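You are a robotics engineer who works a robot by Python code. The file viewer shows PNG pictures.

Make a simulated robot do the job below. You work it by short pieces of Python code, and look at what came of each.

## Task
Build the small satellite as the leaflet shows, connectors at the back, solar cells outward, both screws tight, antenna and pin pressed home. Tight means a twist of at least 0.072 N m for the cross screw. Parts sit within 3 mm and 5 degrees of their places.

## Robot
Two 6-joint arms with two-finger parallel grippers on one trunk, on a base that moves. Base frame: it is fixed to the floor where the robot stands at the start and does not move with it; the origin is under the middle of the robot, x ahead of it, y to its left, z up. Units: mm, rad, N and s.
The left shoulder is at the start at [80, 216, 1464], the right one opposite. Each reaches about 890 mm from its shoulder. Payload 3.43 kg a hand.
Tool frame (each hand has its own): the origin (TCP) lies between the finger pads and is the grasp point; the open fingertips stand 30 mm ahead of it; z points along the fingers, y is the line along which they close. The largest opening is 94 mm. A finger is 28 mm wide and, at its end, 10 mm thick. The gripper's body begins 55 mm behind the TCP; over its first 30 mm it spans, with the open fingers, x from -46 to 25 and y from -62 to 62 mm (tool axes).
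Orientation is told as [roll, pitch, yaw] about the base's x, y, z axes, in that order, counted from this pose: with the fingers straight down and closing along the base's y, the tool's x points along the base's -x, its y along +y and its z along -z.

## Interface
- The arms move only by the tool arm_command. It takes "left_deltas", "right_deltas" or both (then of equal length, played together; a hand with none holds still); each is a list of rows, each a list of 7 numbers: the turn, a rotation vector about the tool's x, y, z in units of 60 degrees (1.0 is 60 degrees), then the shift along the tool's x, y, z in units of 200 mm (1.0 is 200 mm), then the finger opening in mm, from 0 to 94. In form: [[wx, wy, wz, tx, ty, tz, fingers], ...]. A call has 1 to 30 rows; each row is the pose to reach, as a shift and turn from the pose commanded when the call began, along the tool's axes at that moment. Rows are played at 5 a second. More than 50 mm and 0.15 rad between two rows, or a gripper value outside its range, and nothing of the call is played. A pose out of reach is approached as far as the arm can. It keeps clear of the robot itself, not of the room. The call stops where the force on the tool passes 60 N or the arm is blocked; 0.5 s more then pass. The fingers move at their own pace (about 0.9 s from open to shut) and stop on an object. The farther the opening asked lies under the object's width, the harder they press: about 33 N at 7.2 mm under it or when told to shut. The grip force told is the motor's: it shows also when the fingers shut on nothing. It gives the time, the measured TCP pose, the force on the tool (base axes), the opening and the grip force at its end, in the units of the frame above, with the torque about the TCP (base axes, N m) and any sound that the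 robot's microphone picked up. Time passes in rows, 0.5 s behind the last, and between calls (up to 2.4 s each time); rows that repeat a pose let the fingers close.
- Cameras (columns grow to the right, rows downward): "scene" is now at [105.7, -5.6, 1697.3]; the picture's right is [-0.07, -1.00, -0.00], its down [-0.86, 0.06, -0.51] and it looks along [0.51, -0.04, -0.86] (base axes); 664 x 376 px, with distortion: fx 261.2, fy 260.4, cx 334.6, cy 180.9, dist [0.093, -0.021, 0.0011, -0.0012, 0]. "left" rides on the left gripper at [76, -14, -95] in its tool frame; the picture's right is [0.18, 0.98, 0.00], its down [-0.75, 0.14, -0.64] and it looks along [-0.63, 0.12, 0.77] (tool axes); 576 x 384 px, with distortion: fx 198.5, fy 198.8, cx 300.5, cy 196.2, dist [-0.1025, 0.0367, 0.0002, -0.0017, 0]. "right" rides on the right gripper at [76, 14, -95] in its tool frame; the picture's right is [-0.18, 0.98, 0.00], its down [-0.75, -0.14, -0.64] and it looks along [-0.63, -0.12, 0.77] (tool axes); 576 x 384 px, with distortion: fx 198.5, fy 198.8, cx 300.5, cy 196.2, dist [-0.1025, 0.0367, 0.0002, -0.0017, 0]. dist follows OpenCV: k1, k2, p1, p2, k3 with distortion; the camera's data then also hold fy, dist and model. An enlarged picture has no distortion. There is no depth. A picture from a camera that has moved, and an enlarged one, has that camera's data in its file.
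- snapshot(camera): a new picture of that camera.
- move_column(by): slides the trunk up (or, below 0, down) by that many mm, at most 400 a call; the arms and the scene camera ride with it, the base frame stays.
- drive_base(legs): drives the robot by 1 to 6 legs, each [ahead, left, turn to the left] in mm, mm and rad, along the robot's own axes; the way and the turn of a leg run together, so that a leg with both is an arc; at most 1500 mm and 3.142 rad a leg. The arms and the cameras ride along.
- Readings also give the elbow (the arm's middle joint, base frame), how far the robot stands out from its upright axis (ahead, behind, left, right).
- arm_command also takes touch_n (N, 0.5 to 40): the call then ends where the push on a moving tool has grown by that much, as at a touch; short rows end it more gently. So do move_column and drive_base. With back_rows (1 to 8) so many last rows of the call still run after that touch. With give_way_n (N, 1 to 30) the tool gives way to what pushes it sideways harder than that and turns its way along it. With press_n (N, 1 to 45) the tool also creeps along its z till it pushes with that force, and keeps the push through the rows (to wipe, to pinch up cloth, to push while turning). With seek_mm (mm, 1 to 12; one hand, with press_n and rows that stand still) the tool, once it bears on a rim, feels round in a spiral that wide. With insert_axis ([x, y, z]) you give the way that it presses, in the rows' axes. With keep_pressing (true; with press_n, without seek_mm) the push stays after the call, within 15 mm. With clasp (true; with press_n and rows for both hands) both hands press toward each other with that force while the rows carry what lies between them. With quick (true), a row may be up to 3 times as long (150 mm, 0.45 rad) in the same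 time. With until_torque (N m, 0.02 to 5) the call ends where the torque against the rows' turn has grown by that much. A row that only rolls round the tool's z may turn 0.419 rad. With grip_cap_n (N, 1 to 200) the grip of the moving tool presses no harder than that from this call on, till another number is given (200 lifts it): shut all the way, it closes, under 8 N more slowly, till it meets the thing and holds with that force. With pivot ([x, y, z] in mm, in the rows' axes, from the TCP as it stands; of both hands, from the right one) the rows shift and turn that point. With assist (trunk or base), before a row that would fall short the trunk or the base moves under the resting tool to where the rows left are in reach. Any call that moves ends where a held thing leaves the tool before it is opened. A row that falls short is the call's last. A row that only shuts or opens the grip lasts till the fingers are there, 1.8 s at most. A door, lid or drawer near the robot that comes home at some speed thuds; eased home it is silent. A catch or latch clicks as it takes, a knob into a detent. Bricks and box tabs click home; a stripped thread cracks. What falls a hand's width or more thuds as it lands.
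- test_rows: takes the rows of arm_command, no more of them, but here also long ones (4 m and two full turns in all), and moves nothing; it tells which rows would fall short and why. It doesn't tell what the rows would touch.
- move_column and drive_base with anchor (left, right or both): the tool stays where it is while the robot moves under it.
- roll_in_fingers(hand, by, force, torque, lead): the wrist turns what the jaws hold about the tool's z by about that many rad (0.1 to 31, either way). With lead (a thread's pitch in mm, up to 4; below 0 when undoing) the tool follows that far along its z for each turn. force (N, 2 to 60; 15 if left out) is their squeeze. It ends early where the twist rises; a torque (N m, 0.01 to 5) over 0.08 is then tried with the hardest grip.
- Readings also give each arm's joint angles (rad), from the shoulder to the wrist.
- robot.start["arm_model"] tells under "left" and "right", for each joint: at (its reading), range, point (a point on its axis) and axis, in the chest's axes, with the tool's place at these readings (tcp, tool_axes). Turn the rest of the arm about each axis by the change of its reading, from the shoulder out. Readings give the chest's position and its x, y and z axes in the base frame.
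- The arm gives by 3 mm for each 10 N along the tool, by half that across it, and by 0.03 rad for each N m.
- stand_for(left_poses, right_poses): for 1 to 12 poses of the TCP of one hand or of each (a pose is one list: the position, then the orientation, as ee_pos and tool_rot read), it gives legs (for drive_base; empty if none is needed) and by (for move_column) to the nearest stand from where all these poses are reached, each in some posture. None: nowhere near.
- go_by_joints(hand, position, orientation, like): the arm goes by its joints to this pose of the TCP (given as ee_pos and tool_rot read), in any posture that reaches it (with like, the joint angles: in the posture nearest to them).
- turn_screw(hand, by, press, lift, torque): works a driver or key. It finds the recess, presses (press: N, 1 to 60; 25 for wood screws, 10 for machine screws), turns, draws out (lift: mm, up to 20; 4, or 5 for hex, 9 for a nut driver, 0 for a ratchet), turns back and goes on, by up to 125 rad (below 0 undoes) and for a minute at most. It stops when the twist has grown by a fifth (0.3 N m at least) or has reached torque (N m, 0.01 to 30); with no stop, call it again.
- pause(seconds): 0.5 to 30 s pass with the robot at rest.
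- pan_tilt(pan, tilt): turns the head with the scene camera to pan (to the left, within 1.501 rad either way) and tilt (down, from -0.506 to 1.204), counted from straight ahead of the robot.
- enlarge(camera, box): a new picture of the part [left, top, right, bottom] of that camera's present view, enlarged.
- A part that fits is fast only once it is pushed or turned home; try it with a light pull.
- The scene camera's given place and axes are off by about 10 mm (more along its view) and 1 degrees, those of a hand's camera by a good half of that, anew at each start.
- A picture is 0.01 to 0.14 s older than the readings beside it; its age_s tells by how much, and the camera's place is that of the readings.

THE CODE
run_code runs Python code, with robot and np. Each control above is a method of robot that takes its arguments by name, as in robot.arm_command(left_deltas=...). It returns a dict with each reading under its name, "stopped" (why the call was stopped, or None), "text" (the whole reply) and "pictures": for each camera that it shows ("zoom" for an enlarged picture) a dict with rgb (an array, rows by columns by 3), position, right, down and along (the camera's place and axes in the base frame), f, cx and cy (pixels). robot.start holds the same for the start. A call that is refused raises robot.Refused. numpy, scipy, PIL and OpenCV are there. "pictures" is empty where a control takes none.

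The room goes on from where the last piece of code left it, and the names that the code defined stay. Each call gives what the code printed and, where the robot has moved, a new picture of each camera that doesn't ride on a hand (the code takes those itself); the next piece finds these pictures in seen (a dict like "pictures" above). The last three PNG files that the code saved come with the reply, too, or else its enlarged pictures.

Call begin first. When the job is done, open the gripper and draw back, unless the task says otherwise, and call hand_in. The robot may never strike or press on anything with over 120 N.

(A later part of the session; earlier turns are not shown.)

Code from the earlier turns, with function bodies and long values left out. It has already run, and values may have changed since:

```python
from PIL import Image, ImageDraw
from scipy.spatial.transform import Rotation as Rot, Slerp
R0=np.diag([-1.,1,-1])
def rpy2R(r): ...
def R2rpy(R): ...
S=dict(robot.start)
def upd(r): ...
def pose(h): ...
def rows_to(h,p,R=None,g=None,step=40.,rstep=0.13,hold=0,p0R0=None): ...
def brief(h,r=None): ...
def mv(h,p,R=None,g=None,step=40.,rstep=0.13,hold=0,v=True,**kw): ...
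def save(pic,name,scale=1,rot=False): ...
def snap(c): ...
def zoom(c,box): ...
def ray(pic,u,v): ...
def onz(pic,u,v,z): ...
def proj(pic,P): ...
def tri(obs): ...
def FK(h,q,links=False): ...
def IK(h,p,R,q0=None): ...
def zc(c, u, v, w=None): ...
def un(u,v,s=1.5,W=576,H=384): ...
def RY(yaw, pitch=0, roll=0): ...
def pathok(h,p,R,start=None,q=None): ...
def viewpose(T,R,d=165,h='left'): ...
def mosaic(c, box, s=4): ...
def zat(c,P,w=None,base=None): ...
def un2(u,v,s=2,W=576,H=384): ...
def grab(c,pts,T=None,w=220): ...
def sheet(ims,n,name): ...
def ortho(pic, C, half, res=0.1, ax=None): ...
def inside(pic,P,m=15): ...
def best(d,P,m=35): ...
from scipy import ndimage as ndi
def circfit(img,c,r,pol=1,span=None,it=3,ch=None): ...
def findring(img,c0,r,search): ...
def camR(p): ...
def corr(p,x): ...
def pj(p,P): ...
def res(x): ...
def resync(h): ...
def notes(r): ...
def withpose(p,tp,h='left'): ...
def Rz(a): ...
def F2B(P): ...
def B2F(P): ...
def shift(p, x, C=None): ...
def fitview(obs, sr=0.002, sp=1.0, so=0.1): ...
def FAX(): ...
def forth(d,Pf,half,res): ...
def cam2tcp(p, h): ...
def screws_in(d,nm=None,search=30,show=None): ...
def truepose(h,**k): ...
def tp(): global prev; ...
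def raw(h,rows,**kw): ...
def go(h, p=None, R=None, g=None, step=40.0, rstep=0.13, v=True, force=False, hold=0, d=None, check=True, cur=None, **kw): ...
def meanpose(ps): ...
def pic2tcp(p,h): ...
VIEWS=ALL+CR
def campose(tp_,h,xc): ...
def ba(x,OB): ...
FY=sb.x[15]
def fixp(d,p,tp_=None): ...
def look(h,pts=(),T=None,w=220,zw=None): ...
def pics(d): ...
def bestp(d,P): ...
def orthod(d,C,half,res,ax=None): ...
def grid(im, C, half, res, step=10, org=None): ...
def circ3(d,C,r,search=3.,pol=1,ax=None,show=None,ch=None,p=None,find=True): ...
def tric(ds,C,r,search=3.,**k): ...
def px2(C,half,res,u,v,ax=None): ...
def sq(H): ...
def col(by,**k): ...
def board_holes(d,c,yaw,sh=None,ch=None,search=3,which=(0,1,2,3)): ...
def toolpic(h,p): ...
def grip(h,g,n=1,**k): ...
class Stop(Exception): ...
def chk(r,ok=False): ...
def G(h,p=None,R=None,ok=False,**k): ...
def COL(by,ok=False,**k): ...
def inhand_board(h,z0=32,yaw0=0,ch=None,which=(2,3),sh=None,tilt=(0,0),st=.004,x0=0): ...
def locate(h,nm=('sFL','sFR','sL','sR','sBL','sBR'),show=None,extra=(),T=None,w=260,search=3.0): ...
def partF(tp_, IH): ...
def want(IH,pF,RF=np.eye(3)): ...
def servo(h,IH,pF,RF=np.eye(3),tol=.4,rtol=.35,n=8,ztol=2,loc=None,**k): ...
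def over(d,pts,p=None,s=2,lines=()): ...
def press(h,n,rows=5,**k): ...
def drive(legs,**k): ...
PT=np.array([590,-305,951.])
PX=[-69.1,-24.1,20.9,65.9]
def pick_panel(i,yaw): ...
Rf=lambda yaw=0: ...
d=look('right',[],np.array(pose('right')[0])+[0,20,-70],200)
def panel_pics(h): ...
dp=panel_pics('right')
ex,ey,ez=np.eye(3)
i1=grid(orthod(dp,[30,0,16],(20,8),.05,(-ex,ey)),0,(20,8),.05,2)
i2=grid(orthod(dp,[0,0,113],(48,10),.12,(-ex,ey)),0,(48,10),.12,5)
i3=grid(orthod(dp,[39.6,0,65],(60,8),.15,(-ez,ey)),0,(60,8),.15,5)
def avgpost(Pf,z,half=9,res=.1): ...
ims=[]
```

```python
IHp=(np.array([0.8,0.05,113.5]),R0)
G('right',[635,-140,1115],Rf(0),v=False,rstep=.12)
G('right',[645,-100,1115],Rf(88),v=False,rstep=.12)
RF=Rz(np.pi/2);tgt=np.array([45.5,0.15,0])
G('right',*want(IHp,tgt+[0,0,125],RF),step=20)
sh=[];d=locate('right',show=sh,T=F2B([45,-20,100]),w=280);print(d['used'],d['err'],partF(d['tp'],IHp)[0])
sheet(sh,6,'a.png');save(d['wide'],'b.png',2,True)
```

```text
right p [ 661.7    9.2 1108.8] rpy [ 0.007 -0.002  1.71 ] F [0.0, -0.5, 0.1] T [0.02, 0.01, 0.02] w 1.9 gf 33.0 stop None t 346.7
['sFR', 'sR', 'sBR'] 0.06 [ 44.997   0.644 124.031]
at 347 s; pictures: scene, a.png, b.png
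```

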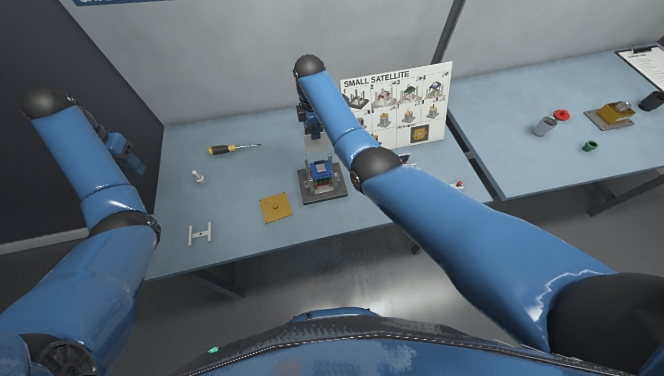

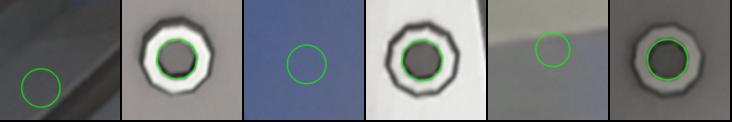

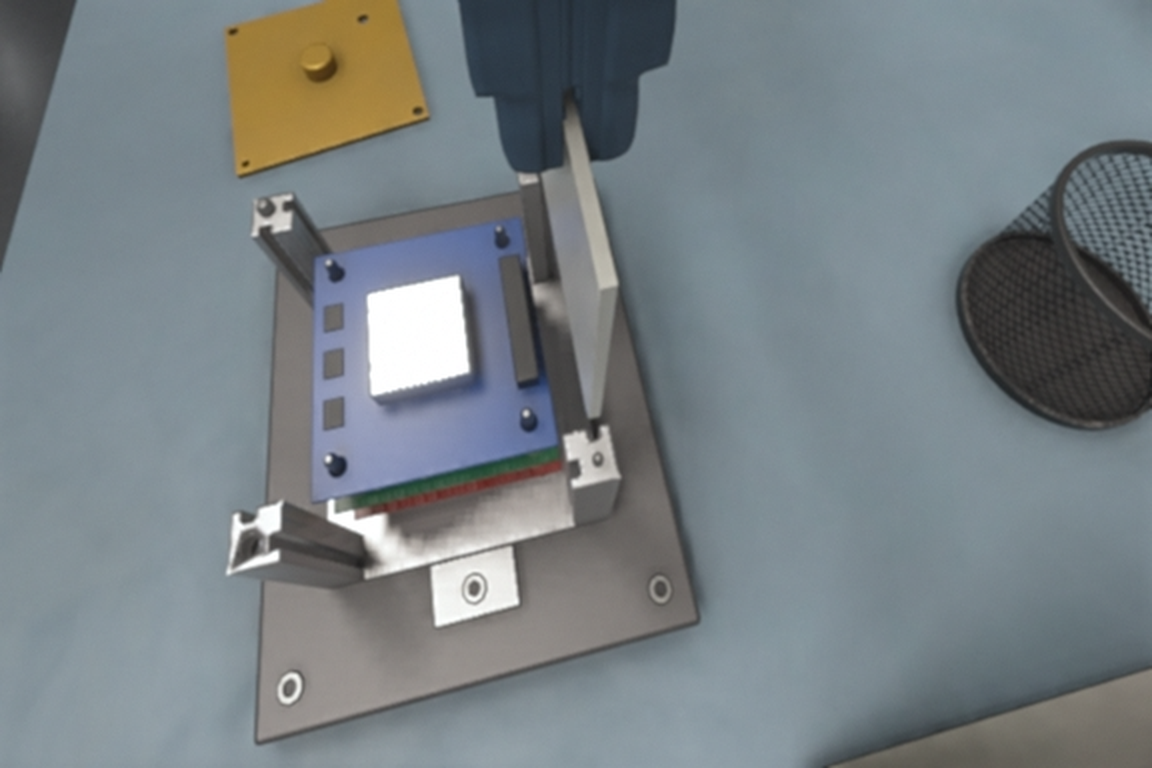

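```python
def panel_align(tgt,RF,nm,near):
    d=servo('right',IHp,tgt+[0,0,114],RF,nm=nm,n=3,tol=.9,rtol=.3)
    d=servo('right',IHp,tgt+[0,0,105],RF,nm=nm,n=10,tol=.3,rtol=.3,ztol=1.6,extra=[F2B([*near,102])])
    C=F2B([*near,101.6]);im=grid(orthod(d,C,12,.04,FAX()),0,12,.04,2);Image.fromarray(im).save('a.png')
    return d
d=panel_align(tgt,RF,('sFR','sR','sBR'),(45.5,-40))
```

```text
0 err [-0.5   0.5  10.02] [ 0.11  0.41 -0.11] ['sFR', 'sR', 'sBR'] 0.07
1 err [-0.79 -0.67  0.05] [-0.   -0.14  0.4 ] ['sFR', 'sR', 'sBR'] 0.04
2 err [1.14 0.31 0.75] [-0.01 -0.05 -0.13] ['sFR', 'sR', 'sBR'] 0.06
3 err [-1.12 -0.53 -1.11] [-0.01 -0.12 -0.1 ] ['sFR', 'sR', 'sBR'] 0.03
0 err [-1.12 -0.53  7.86] [-0.01 -0.12 -0.1 ] ['sFR', 'sR', 'sBR'] 0.03
1 err [ 0.51 -0.35 -0.14] [-0.03 -0.05 -0.08] ['sFR', 'sR', 'sBR'] 0.06
2 err [ 1.22 -0.12 -0.1 ] [-0.03  0.   -0.1 ] ['sFR', 'sR', 'sBR'] 0.06
3 err [-0.46  0.35  0.01] [-0.03 -0.08 -0.1 ] ['sFR', 'sR', 'sBR'] 0.07
4 err [-0.19 -0.44  0.7 ] [-0.   -0.11 -0.1 ] ['sFR', 'sR', 'sBR'] 0.07
5 err [-0.67  0.57  0.09] [ 0.03 -0.06 -0.09] ['sFR', 'sR', 'sBR'] 0.06
6 err [0.82 0.53 0.83] [ 0.03 -0.08 -0.09] ['sFR', 'sR', 'sBR'] 0.07
7 err [-0.65 -0.46 -0.59] [-0.01 -0.04 -0.1 ] ['sFR', 'sR', 'sBR'] 0.06
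8 err [0.3  0.46 0.33] [ 0.03 -0.08 -0.09] ['sFR', 'sR', 'sBR'] 0.06
9 err [-0.57 -0.47 -0.49] [-0.04 -0.06 -0.09] ['sFR', 'sR', 'sBR'] 0.03
10 err [-0.45 -0.49 -0.35] [-0.04 -0.06 -0.1 ] ['sFR', 'sR', 'sBR'] 0.03
at 354 s; pictures: scene, a.png
```

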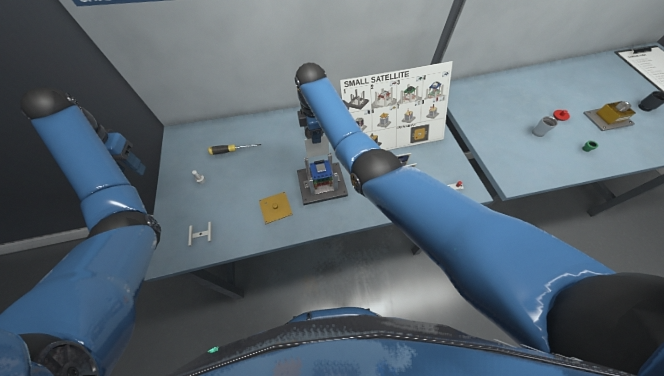

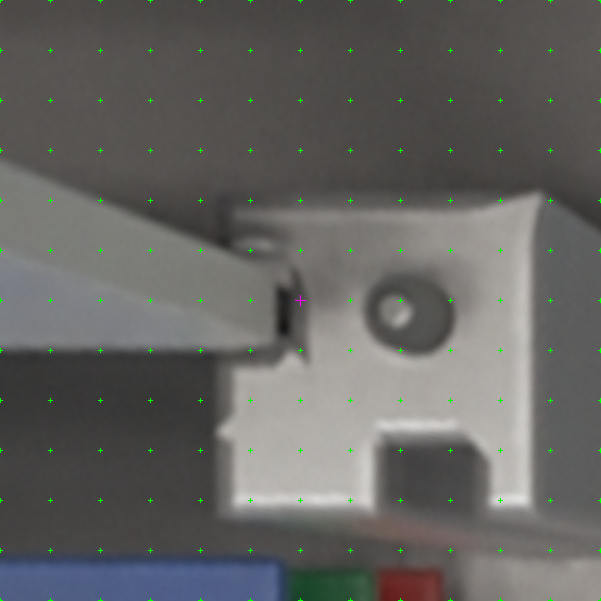

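```python
def servo(h,IH,pF,RF=np.eye(3),tol=.4,rtol=.35,n=8,ztol=2,loc=None,gain=.6,**k):
    for i in range(n+1):
        d=locate(h,**k) if loc is None else loc()
        p,R=partF(d['tp'],IH);e=p-pF;w=np.degrees(Rot.from_matrix(R@RF.T).as_rotvec())
        pos_ok=max(abs(e[:2]))<tol and abs(e[2])<ztol;rot_ok=max(abs(w))<rtol
        if (pos_ok and rot_ok) or i==n:
            print(i,'err',e.round(2),w.round(2),d['used'],d['err']);return d
        if rot_ok:
            ee=e*(gain if np.linalg.norm(e)<2 else 1)
            if abs(e[2])<ztol*.7: ee[2]=0
            G(h,d['tp'][0]-Rz(FY)@ee,d['tp'][1],cur=d['tp'],v=False,step=15,hold=1,check=False)
        else: G(h,*want(IH,pF,RF),cur=d['tp'],v=False,step=15,hold=1,check=False)
nm=('sFR','sR','sBR')
d=servo('right',IHp,tgt+[0,0,105],RF,nm=nm,n=8,tol=.33,rtol=.3,ztol=1.6)
r=COL(-12,touch_n=3,ok=True);brief('right')
d=locate('right',nm=nm,T=F2B([45,-20,100]),w=200);print(partF(d['tp'],IHp)[0]);save(d['wide'],'b.png',1.5,True)
```

```text
3 err [-0.16 -0.01 -0.03] [-0.03 -0.04 -0.1 ] ['sFR', 'sR', 'sBR'] 0.06
chest [-3.3, -2.6, 1496.5] L [562.2, 521.4, 1106.8] R [661.7, 8.4, 1077.9] None
right p [ 661.7    8.4 1077.9] rpy [-0.001  0.     1.712] F [-0.2, 0.4, -0.7] T [-0.01, -0.02, 0.0] w 1.9 gf 32.9 stop None t 357.0
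[45.456  0.099 93.231]
at 357 s; pictures: scene, b.png
```

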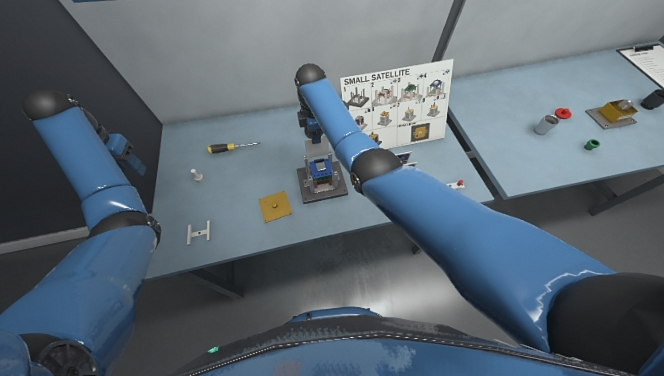

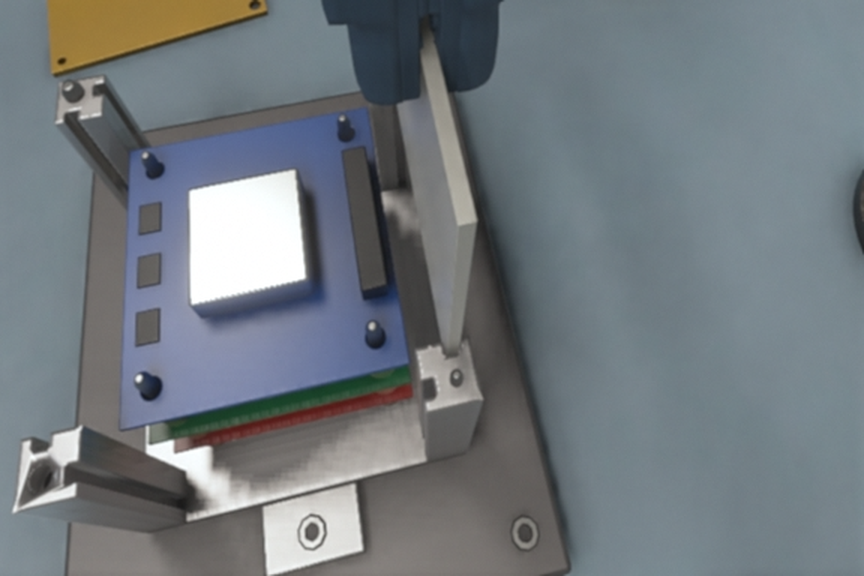

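```python
r=COL(-93,touch_n=5,ok=True);brief('right')
d=locate('right',nm=nm,T=F2B([45,-20,100]),w=260);print(partF(d['tp'],IHp)[0],d['used']);save(d['wide'],'b.png',1.5,True)
```

```text
!! stopped: the force on the tool changed by as much as was asked; the commanded pose is now the measured one
chest [-2.9, -2.1, 1403.0] L [562.5, 518.7, 1015.5] R [662.2, 7.9, 988.5] the force on the tool changed by as much as was asked; the commanded pose is now the measured one
right p [662.2   7.9 988.5] rpy [-0.001  0.     1.712] F [-0.7, 0.3, 0.8] T [-0.01, 0.02, 0.03] w 1.9 gf 32.9 stop the force on the tool changed by as much as was asked; the commanded pose is now the measured one t 363.3
[45.715 -0.165  4.053] ['sFR', 'sR', 'sBR']
at 363 s; pictures: scene, b.png
```

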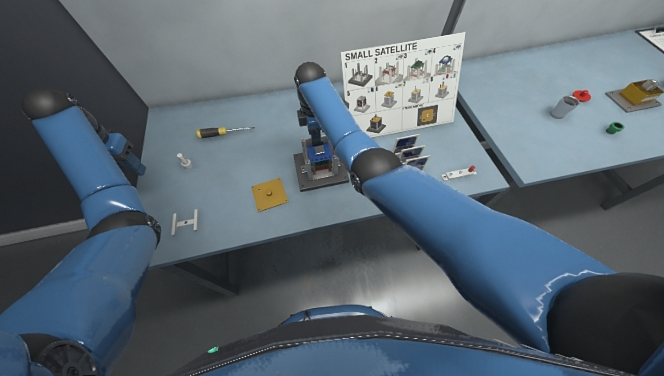

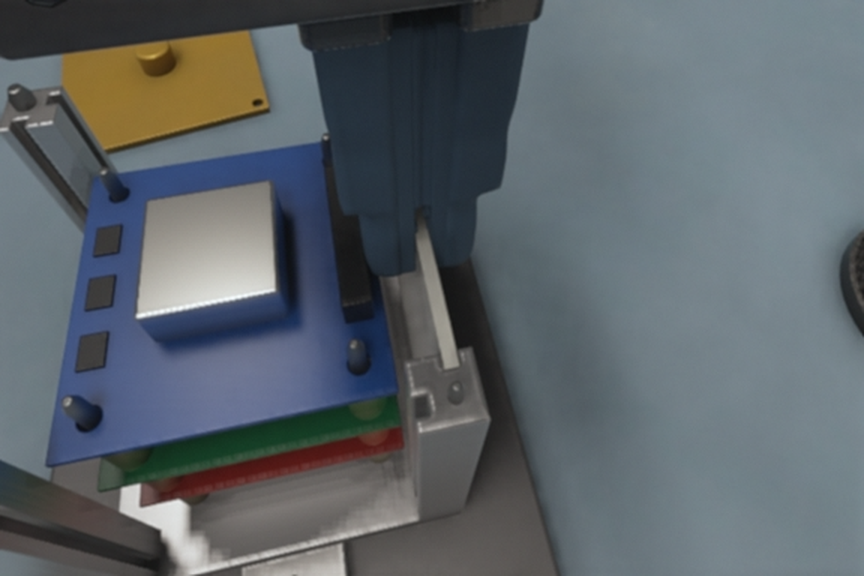

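```python
grip('right',6,2)
COL(1464-S['chest position'][2],touch_n=4)
G('right',[610,-150,1050],Rf(0),v=False)
G('right',[570,-300,1040],Rf(-80),v=False)
pick_panel(1,-90)
COL(1504-S['chest position'][2])
G('right',[560,-190,1040],v=False,step=25)
G('right',[625,-160,1112],v=False,step=25)
def panel_show(h):
    dp=panel_pics(h)
    i1=grid(orthod(dp,[34,0,16],(10,8),.05,(-ex,ey)),0,(10,8),.05,2)
    i2=grid(orthod(dp,[34,0,113],(10,8),.05,(-ex,ey)),0,(10,8),.05,2)
    i3=grid(orthod(dp,[-10,0,113],(10,8),.05,(-ex,ey)),0,(10,8),.05,2)
    sheet([i1,i2,i3],3,'a.png')
panel_show('right')
```

```text
right p [662.1   8.  988.3] rpy [-0.003  0.     1.712] F [0.0, 0.5, -0.7] T [-0.02, -0.06, -0.02] w 5.8 gf 0.2 stop None t 364.2
chest [-3.3, -2.4, 1462.4] L [562.1, 520.1, 1076.7] R [663.6, 7.3, 1049.3] None
off [-0.05   0.828 39.31 ]
right p [ 567.4 -314.2  965.5] rpy [ 0.008  0.003 -1.423] F [-0.9, -0.4, -0.4] T [0.01, -0.01, -0.04] w 15.7 gf 0.0 stop None t 377.7
right p [ 567.6 -314.2  965.2] rpy [ 0.008  0.003 -1.423] F [-0.6, 0.0, 0.1] T [-0.05, 0.01, 0.0] w 1.6 gf 33.1 stop None t 378.7
right p [ 566.  -311.5  991. ] rpy [ 0.009  0.003 -1.423] F [-0.3, -1.0, -0.5] T [0.02, 0.01, 0.0] w 1.6 gf 33.2 stop None t 380.1
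chest [-1.7, -2.8, 1503.8] L [562.5, 519.2, 1117.0] R [566.1, -311.1, 1032.2] None
at 384 s; pictures: scene, a.png
```

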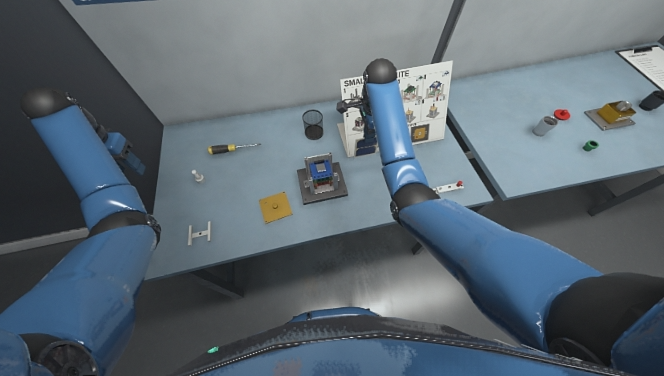

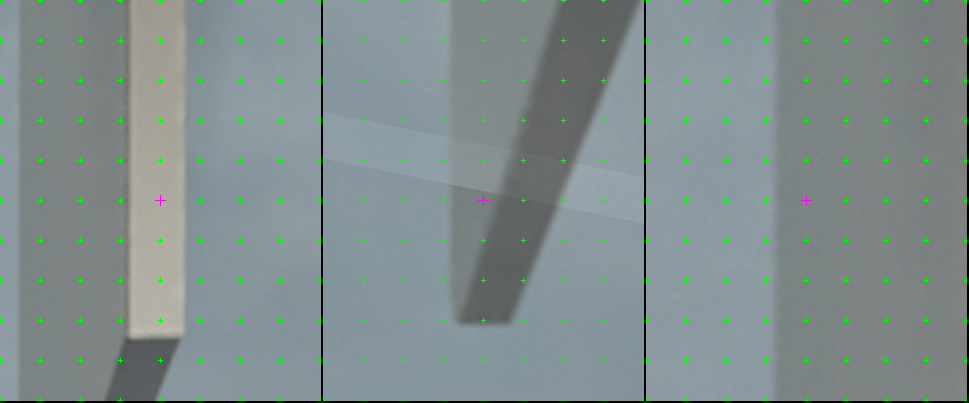

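```python
IHp=(np.array([1.1,0.05,112.5]),R0)
G('right',[630,-130,1115],Rf(0),v=False,rstep=.12)
RF=np.eye(3);tgt=np.array([0,-45.35,0])
G('right',*want(IHp,tgt+[0,0,122],RF),step=20)
nm=('sFR','sFL','sR','sL')
d=panel_align(tgt,RF,nm,(-40,-45.35))
p=partF(d['tp'],IHp)[0];assert max(abs((p-tgt)[:2]))<.45
r=COL(-12,touch_n=3,ok=True);brief('right')
d=locate('right',nm=nm,T=F2B([-20,-45,100]),w=220);print(partF(d['tp'],IHp)[0]);save(d['wide'],'b.png',1.5,True)
```

```text
right p [ 623.9  -42.6 1107.5] rpy [-0.001  0.002  0.144] F [-0.4, 0.2, 0.1] T [-0.02, 0.02, 0.02] w 1.6 gf 32.7 stop None t 389.2
1 err [0.29 0.53 1.37] [-0.07  0.13 -0.04] ['sFR', 'sFL'] 0.02
1 err [-0.25  0.17 -0.39] [-0.03  0.18 -0.04] ['sFR', 'sFL'] 0.02
chest [-3.0, -2.9, 1495.7] L [563.2, 519.5, 1104.9] R [624.9, -44.5, 1077.0] None
right p [ 624.9  -44.5 1077. ] rpy [-0.003 -0.002  0.143] F [1.4, -0.3, -0.9] T [-0.03, -0.12, 0.02] w 1.6 gf 32.8 stop None t 392.0
[ -0.14  -45.129  93.182]
at 392 s; pictures: scene, a.png, b.png
```

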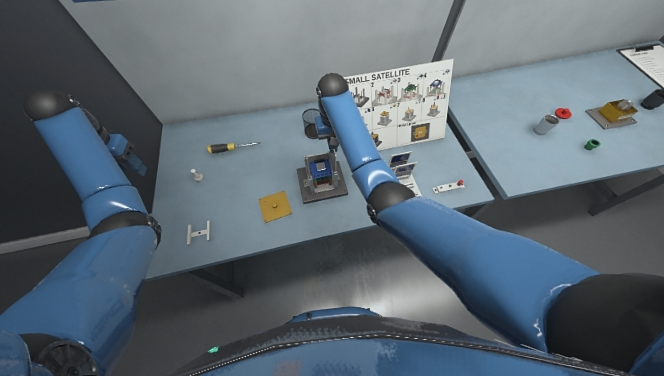

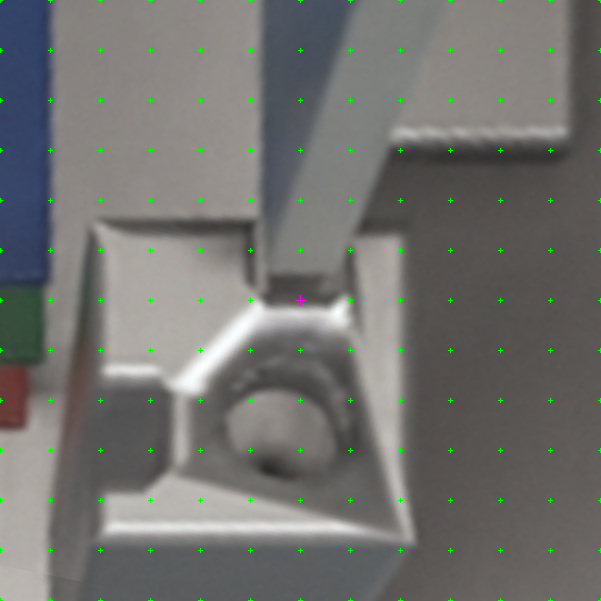

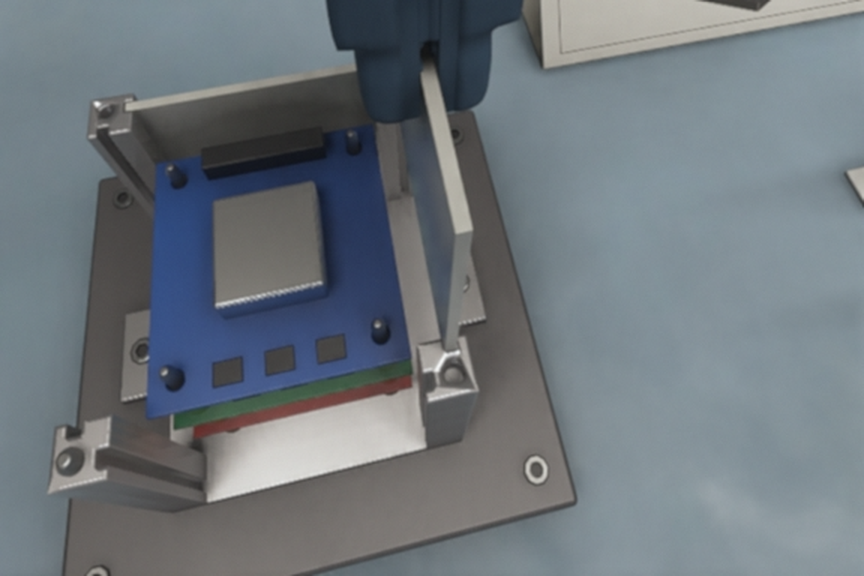

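```python
def panel_down(nm):
    r=COL(-93,touch_n=5,ok=True);brief('right')
    d=locate('right',nm=nm,T=F2B([0,0,100]),w=300);p=partF(d['tp'],IHp)[0];print(p,d['used']);save(d['wide'],'b.png',1.3,True)
    assert p[2]<5.5
    grip('right',6,2)
    COL(1464-S['chest position'][2],touch_n=4)
panel_down(('sFR','sFL'))
G('right',[610,-150,1050],Rf(30),v=False)
G('right',[605,-300,1040],Rf(88),v=False)
pick_panel(2,90)
COL(1504-S['chest position'][2])
G('right',[600,-190,1040],v=False,step=25)
G('right',[625,-160,1112],v=False,step=25)
panel_show('right')
```

```text
!! stopped: the force on the tool changed by as much as was asked; the commanded pose is now the measured one
chest [-2.8, -3.3, 1404.9] L [561.9, 519.2, 1015.2] R [625.2, -44.7, 989.1] the force on the tool changed by as much as was asked; the commanded pose is now the measured one
right p [625.2 -44.7 989.1] rpy [-0.003  0.003  0.144] F [-0.8, -1.3, -0.8] T [-0.03, 0.0, 0.0] w 1.6 gf 32.2 stop the force on the tool changed by as much as was asked; the commanded pose is now the measured one t 397.9
[ -0.17  -45.378   4.39 ] ['sFR', 'sFL']
right p [624.2 -44.6 987.8] rpy [-0.003  0.003  0.144] F [-0.8, -0.2, 0.6] T [-0.02, -0.04, -0.02] w 5.9 gf 0.0 stop None t 398.9
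chest [-2.4, -2.2, 1462.9] L [561.7, 518.2, 1075.6] R [624.1, -45.4, 1046.9] None
off [ 2.895 -0.201 40.297]
right p [ 609.2 -304.8  964.2] rpy [-0.001  0.002  1.717] F [0.2, -0.7, 0.3] T [-0.02, 0.02, 0.0] w 15.4 gf 0.1 stop None t 410.0
right p [ 609.9 -303.2  965.6] rpy [-0.007  0.002  1.717] F [1.8, -0.1, 0.6] T [0.03, -0.15, -0.01] w 2.1 gf 33.0 stop None t 411.0
right p [ 609.  -303.4  990.5] rpy [-0.003  0.003  1.716] F [0.4, -0.6, -0.5] T [-0.03, 0.0, 0.02] w 2.1 gf 32.8 stop None t 412.6
chest [-1.0, -2.5, 1506.5] L [561.9, 519.1, 1114.0] R [610.8, -303.7, 1030.0] None
at 417 s; pictures: scene, b.png, a.png
```

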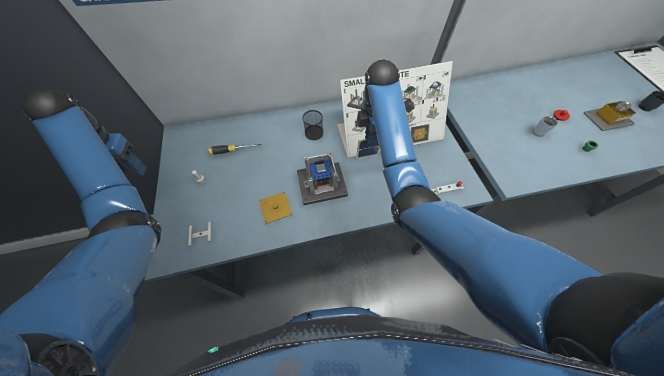

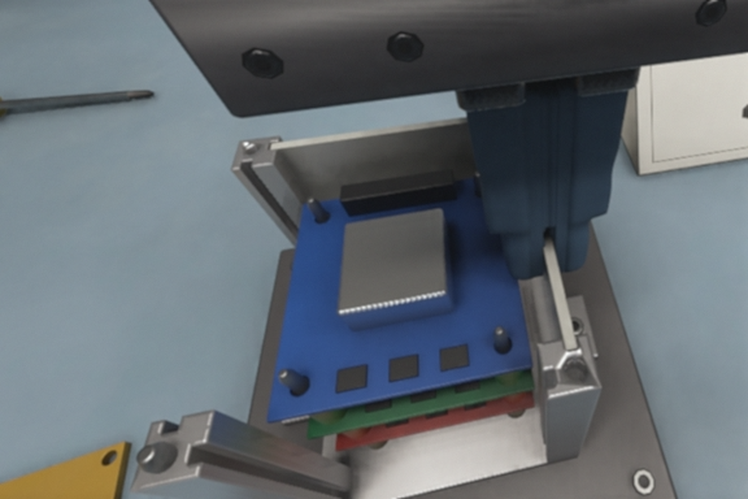

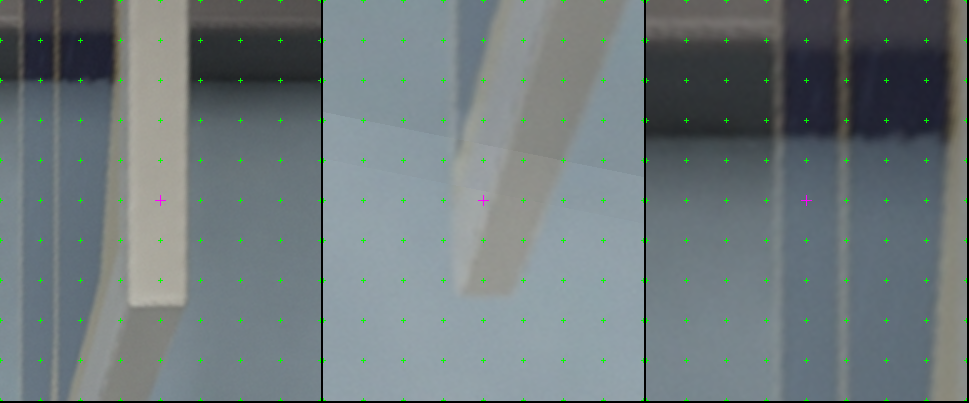

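```python
IHp=(np.array([-0.35,-0.05,112.3]),R0)
G('right',[630,-130,1115],Rf(0),v=False,rstep=.12)
RF=np.eye(3);tgt=np.array([0,45.65,0])
G('right',*want(IHp,tgt+[0,0,125],RF),step=20)
nm=('sFR','sFL','sL')
d=panel_align(tgt,RF,nm,(-40,45.65))
p=partF(d['tp'],IHp)[0];assert max(abs((p-tgt)[:2]))<.45
r=COL(-12,touch_n=3,ok=True);brief('right')
d=locate('right',nm=nm,T=F2B([-20,45,100]),w=220);print(partF(d['tp'],IHp)[0]);save(d['wide'],'b.png',1.5,True)
```

```text
right p [ 610.6   47.  1108.2] rpy [0.004 0.    0.139] F [0.6, 0.7, -1.1] T [-0.04, 0.01, 0.0] w 2.1 gf 33.2 stop None t 422.3
3 err [-0.42 -0.61  0.63] [ 0.2   0.07 -0.34] ['sFR', 'sFL', 'sL'] 0.09
5 err [ 0.24 -0.21  1.19] [ 0.14 -0.05  0.16] ['sFR', 'sFL'] 0.02
chest [-2.3, -1.7, 1493.1] L [561.7, 518.5, 1105.7] R [610.6, 44.0, 1078.0] None
right p [ 610.6   44.  1078. ] rpy [ 0.002 -0.002  0.145] F [1.0, -1.1, -0.4] T [-0.02, -0.02, 0.01] w 2.1 gf 33.5 stop None t 428.4
[ 0.168 45.795 94.031]
at 428 s; pictures: scene, a.png, b.png
```

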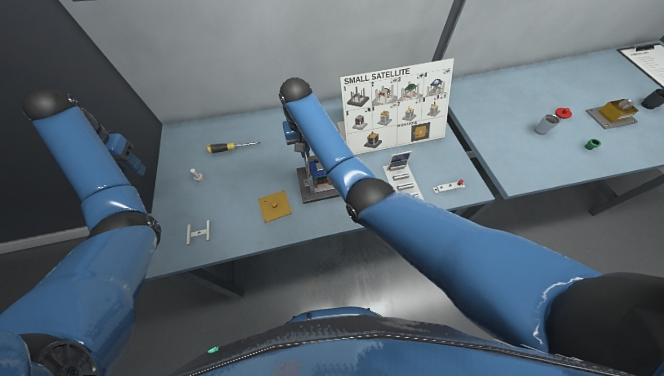

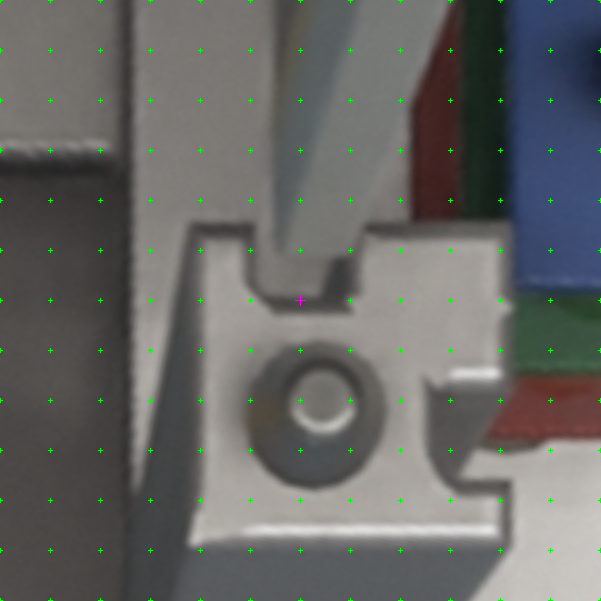

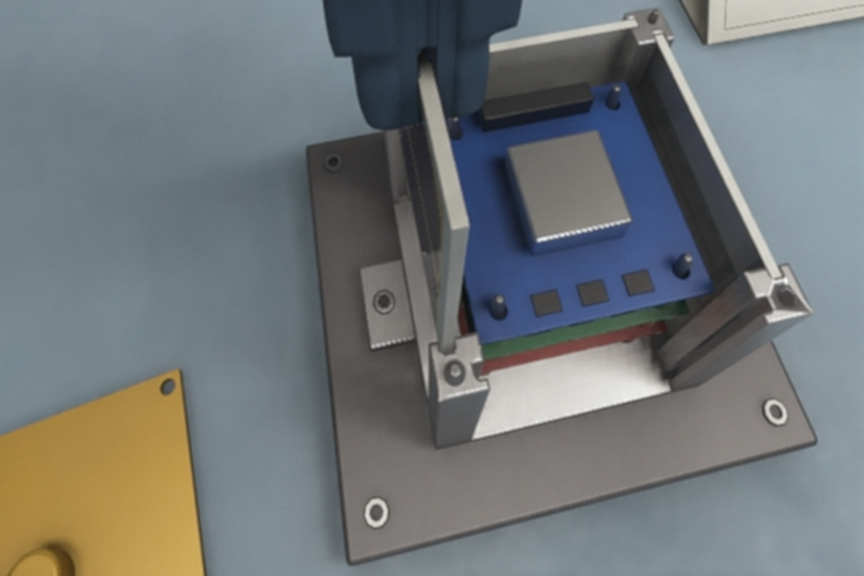

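```python
panel_down(('sFR','sFL'))
G('right',[610,-150,1050],Rf(-30),v=False)
G('right',[645,-295,1040],Rf(-88),v=False)
pick_panel(3,-90)
COL(1504-S['chest position'][2])
G('right',[635,-190,1040],v=False,step=25)
G('right',[625,-160,1112],v=False,step=25)
panel_show('right')
```

```text
chest [-3.2, -4.4, 1402.2] L [562.4, 519.1, 1011.0] R [611.0, 44.6, 986.3] None
right p [611.   44.6 986.3] rpy [0.002 0.    0.145] F [2.3, 0.8, 4.2] T [-0.02, 0.04, 0.02] w 2.1 gf 32.7 stop None t 434.7
[ 0.27  45.435  2.908] ['sFR', 'sFL']
right p [611.3  44.8 986.2] rpy [0.002 0.001 0.145] F [-0.4, 0.3, 0.6] T [-0.02, -0.01, 0.0] w 5.8 gf 0.0 stop None t 436.1
chest [-3.5, -3.9, 1463.1] L [561.6, 519.4, 1072.4] R [610.4, 44.2, 1047.8] None
off [-0.332  1.173 37.894]
right p [ 655.  -300.1  965.2] rpy [ 0.003 -0.003 -1.426] F [-0.1, 0.5, 0.3] T [0.01, 0.0, 0.0] w 15.5 gf 0.1 stop None t 447.6
right p [ 654.3 -298.5  964.7] rpy [ 0.003 -0.003 -1.426] F [-0.3, -0.9, 0.0] T [0.01, -0.05, 0.06] w 1.7 gf 32.9 stop None t 448.3
right p [ 653.8 -299.4  989.8] rpy [ 0.003 -0.003 -1.426] F [0.6, -0.3, -1.2] T [0.01, 0.01, -0.01] w 1.7 gf 32.7 stop None t 449.7
chest [-2.9, -3.6, 1503.7] L [563.5, 519.1, 1115.2] R [654.0, -299.1, 1029.1] None
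at 454 s; pictures: scene, b.png, a.png
```

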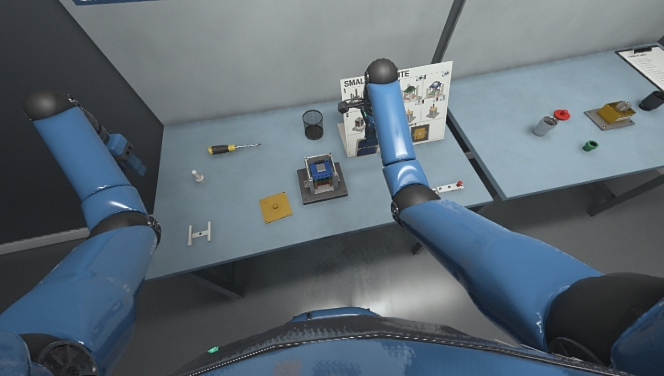

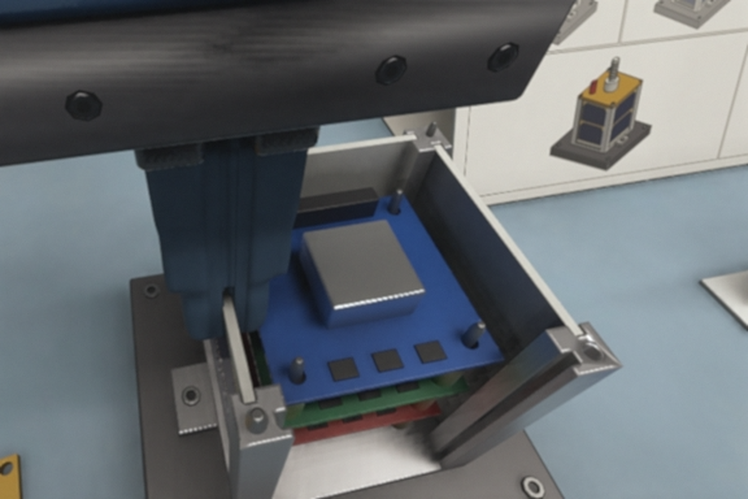

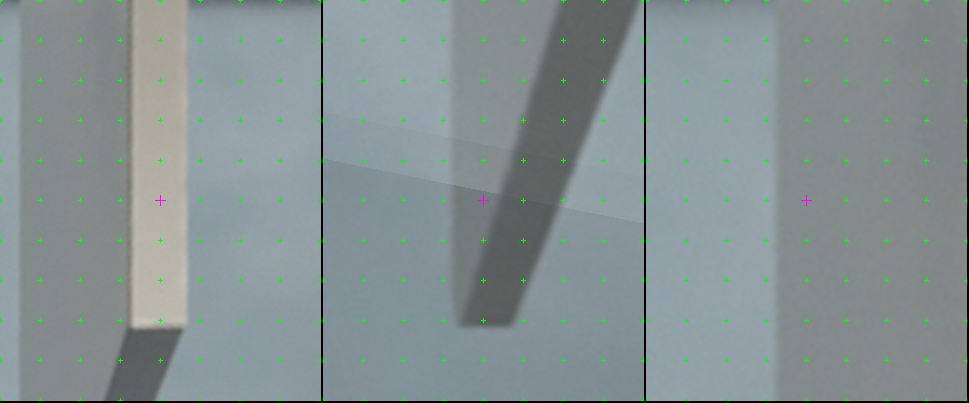

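```python
IHp=(np.array([1.15,0.0,112.]),R0)
RF=Rz(-np.pi/2);tgt=np.array([-45.5,0.15,0])
G('right',*want(IHp,tgt+[0,0,124],RF),step=20)
nm=('sFL','sBL','sL')
d=panel_align(tgt,RF,nm,(-45.5,40))
p=partF(d['tp'],IHp)[0];assert max(abs((p-tgt)[:2]))<.45
r=COL(-12,touch_n=3,ok=True);brief('right')
d=locate('right',nm=nm,T=F2B([-45,20,100]),w=220);print(partF(d['tp'],IHp)[0]);save(d['wide'],'b.png',1.5,True)
```

```text
right p [ 572.2   -3.  1108.6] rpy [ 0.004  0.005 -1.425] F [0.0, 0.3, -0.8] T [0.0, -0.02, -0.02] w 1.7 gf 32.4 stop None t 455.9
2 err [ 0.16 -0.4   0.41] [-0.22 -0.12  0.07] ['sFL', 'sBL', 'sL'] 0.05
2 err [ 0.28 -0.22 -0.05] [-0.18 -0.11  0.07] ['sFL', 'sBL', 'sL'] 0.05
  !! stopped: the force on the tool changed by as much as was asked; the commanded pose is now the measured one
chest [-3.3, -3.2, 1500.3] L [561.9, 520.1, 1108.7] R [572.1, -9.1, 1081.7] the force on the tool changed by as much as was asked; the commanded pose is now the measured one
right p [ 572.1   -9.1 1081.7] rpy [ 0.001 -0.003 -1.425] F [0.9, 0.8, -0.2] T [-0.01, -0.02, 0.0] w 1.7 gf 32.8 stop the force on the tool changed by as much as was asked; the commanded pose is now the measured one t 459.8
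[-45.329  -0.27   98.208]
at 460 s; pictures: scene, a.png, b.png
```

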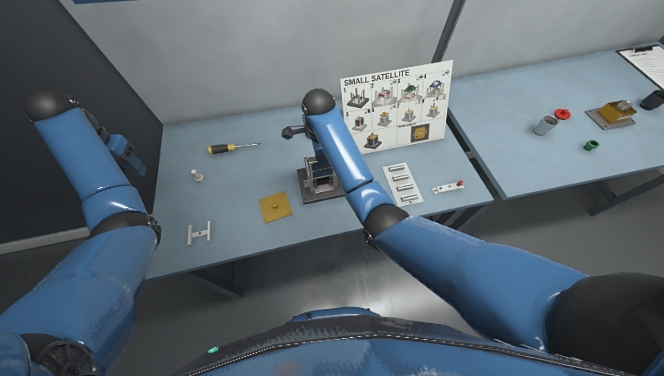

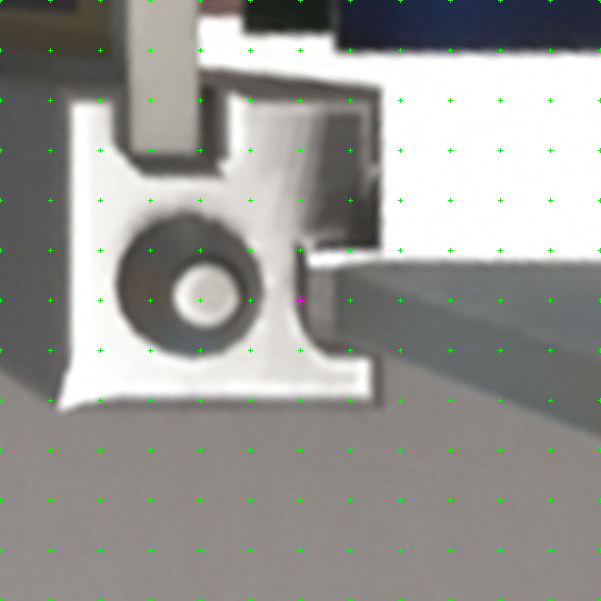

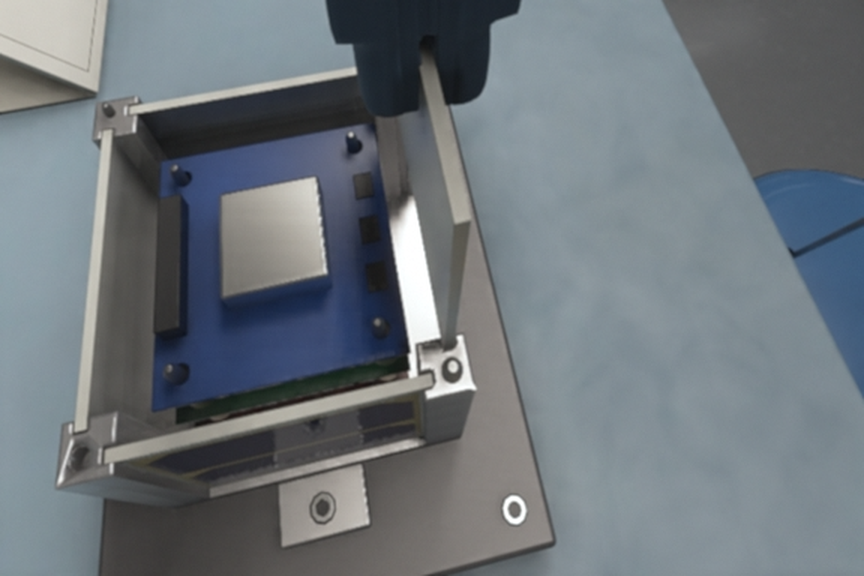

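```python
d=servo('right',IHp,tgt+[0,0.25,98.2],RF,nm=nm,n=5,tol=.3,rtol=.4,ztol=1.5)
r=COL(-8,touch_n=4,ok=True);brief('right')
d=locate('right',nm=nm);print(partF(d['tp'],IHp)[0])
if not r['stopped']: panel_down(nm)
```

```text
5 err [-0.22 -0.59 -0.25] [-0.15  0.11 -0.03] ['sFL', 'sBL', 'sL'] 0.03
chest [-2.4, -3.5, 1492.6] L [562.9, 518.8, 1101.2] R [571.8, -8.7, 1075.0] None
right p [ 571.8   -8.7 1075. ] rpy [-0.005 -0.001 -1.427] F [0.5, -4.0, -2.1] T [-0.37, -0.01, 0.0] w 1.7 gf 33.2 stop None t 463.9
[-45.353  -0.171  90.944]
  !! stopped: the force on the tool changed by as much as was asked; the commanded pose is now the measured one
chest [-2.5, -4.3, 1402.0] L [561.9, 519.6, 1012.6] R [572.9, -9.1, 987.4] the force on the tool changed by as much as was asked; the commanded pose is now the measured one
right p [572.9  -9.1 987.4] rpy [-0.001  0.    -1.426] F [0.3, -2.4, 1.0] T [-0.04, 0.0, -0.02] w 1.7 gf 32.7 stop the force on the tool changed by as much as was asked; the commanded pose is now the measured one t 470.0
[-45.494   0.131   3.3  ] ['sFL', 'sL']
right p [572.2  -7.9 987.6] rpy [-0.001 -0.001 -1.43 ] F [-0.1, 0.8, -0.2] T [0.0, 0.03, 0.0] w 5.7 gf 0.0 stop None t 471.1
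chest [-2.5, -2.6, 1465.8] L [561.7, 519.3, 1074.3] R [571.8, -7.7, 1049.0] None
at 476 s; pictures: scene, b.png
```

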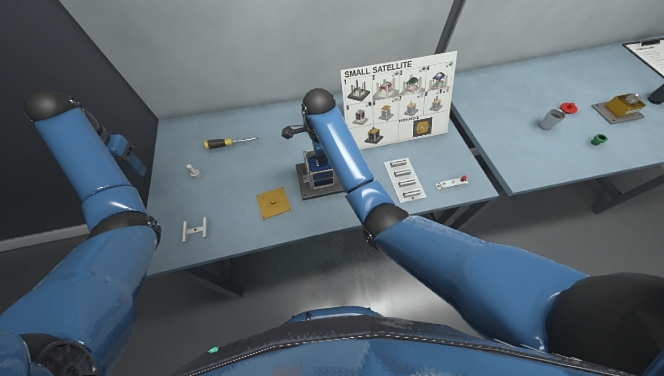

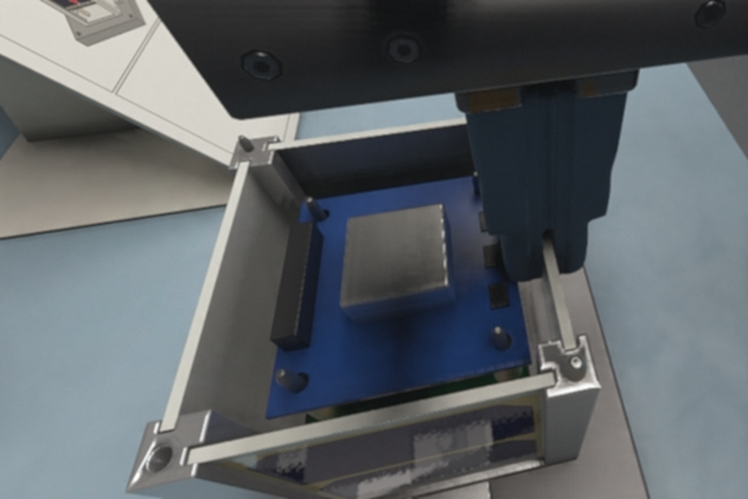

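```python
G('right',[600,-10,1060],Rf(0),v=False,g=60)
d=locate('right',T=F2B([0,0,90]),w=220);save(d['wide'],'a.png',1.5,True)
G('right',[580,-330,1045],Rf(0),v=False)
G('right',[480,-520,1040],RY(0),v=False)
LC=np.array([545,165,853.]);VL=[]
G('left',[580,300,1050],RY(0),v=False,g=50)
for yaw in (30,-20,-73):
    R=RY(yaw);p=viewpose(LC,R,150);print(p,pathok('left',p,R))
    G('left',p,R,v=False);VL.append(look('left',[LC+Rz(.3)@[a,b,0] for a in(-35,35) for b in(-35,35)],LC,220,110))
sheet([grid(orthod(x,LC,75,.22),LC,75,.22) for x in VL[::2]],2,'b.png');save(VL[-1]['wide'],'c.png',1.5,True)
```

```text
[ 532.644  154.402 1003.   ] (0, array([-0.13 ,  0.323,  0.   ,  1.598,  0.001, -1.921,  0.65 ]))
[ 528.939  167.653 1003.   ] (0, array([-0.106,  0.308,  0.   ,  1.616, -0.   , -1.924, -0.247]))
[ 537.453  179.424 1003.   ] (0, array([-0.078,  0.328,  0.   ,  1.586,  0.   , -1.914, -1.2  ]))
at 490 s; pictures: scene, a.png, b.png, c.png
```

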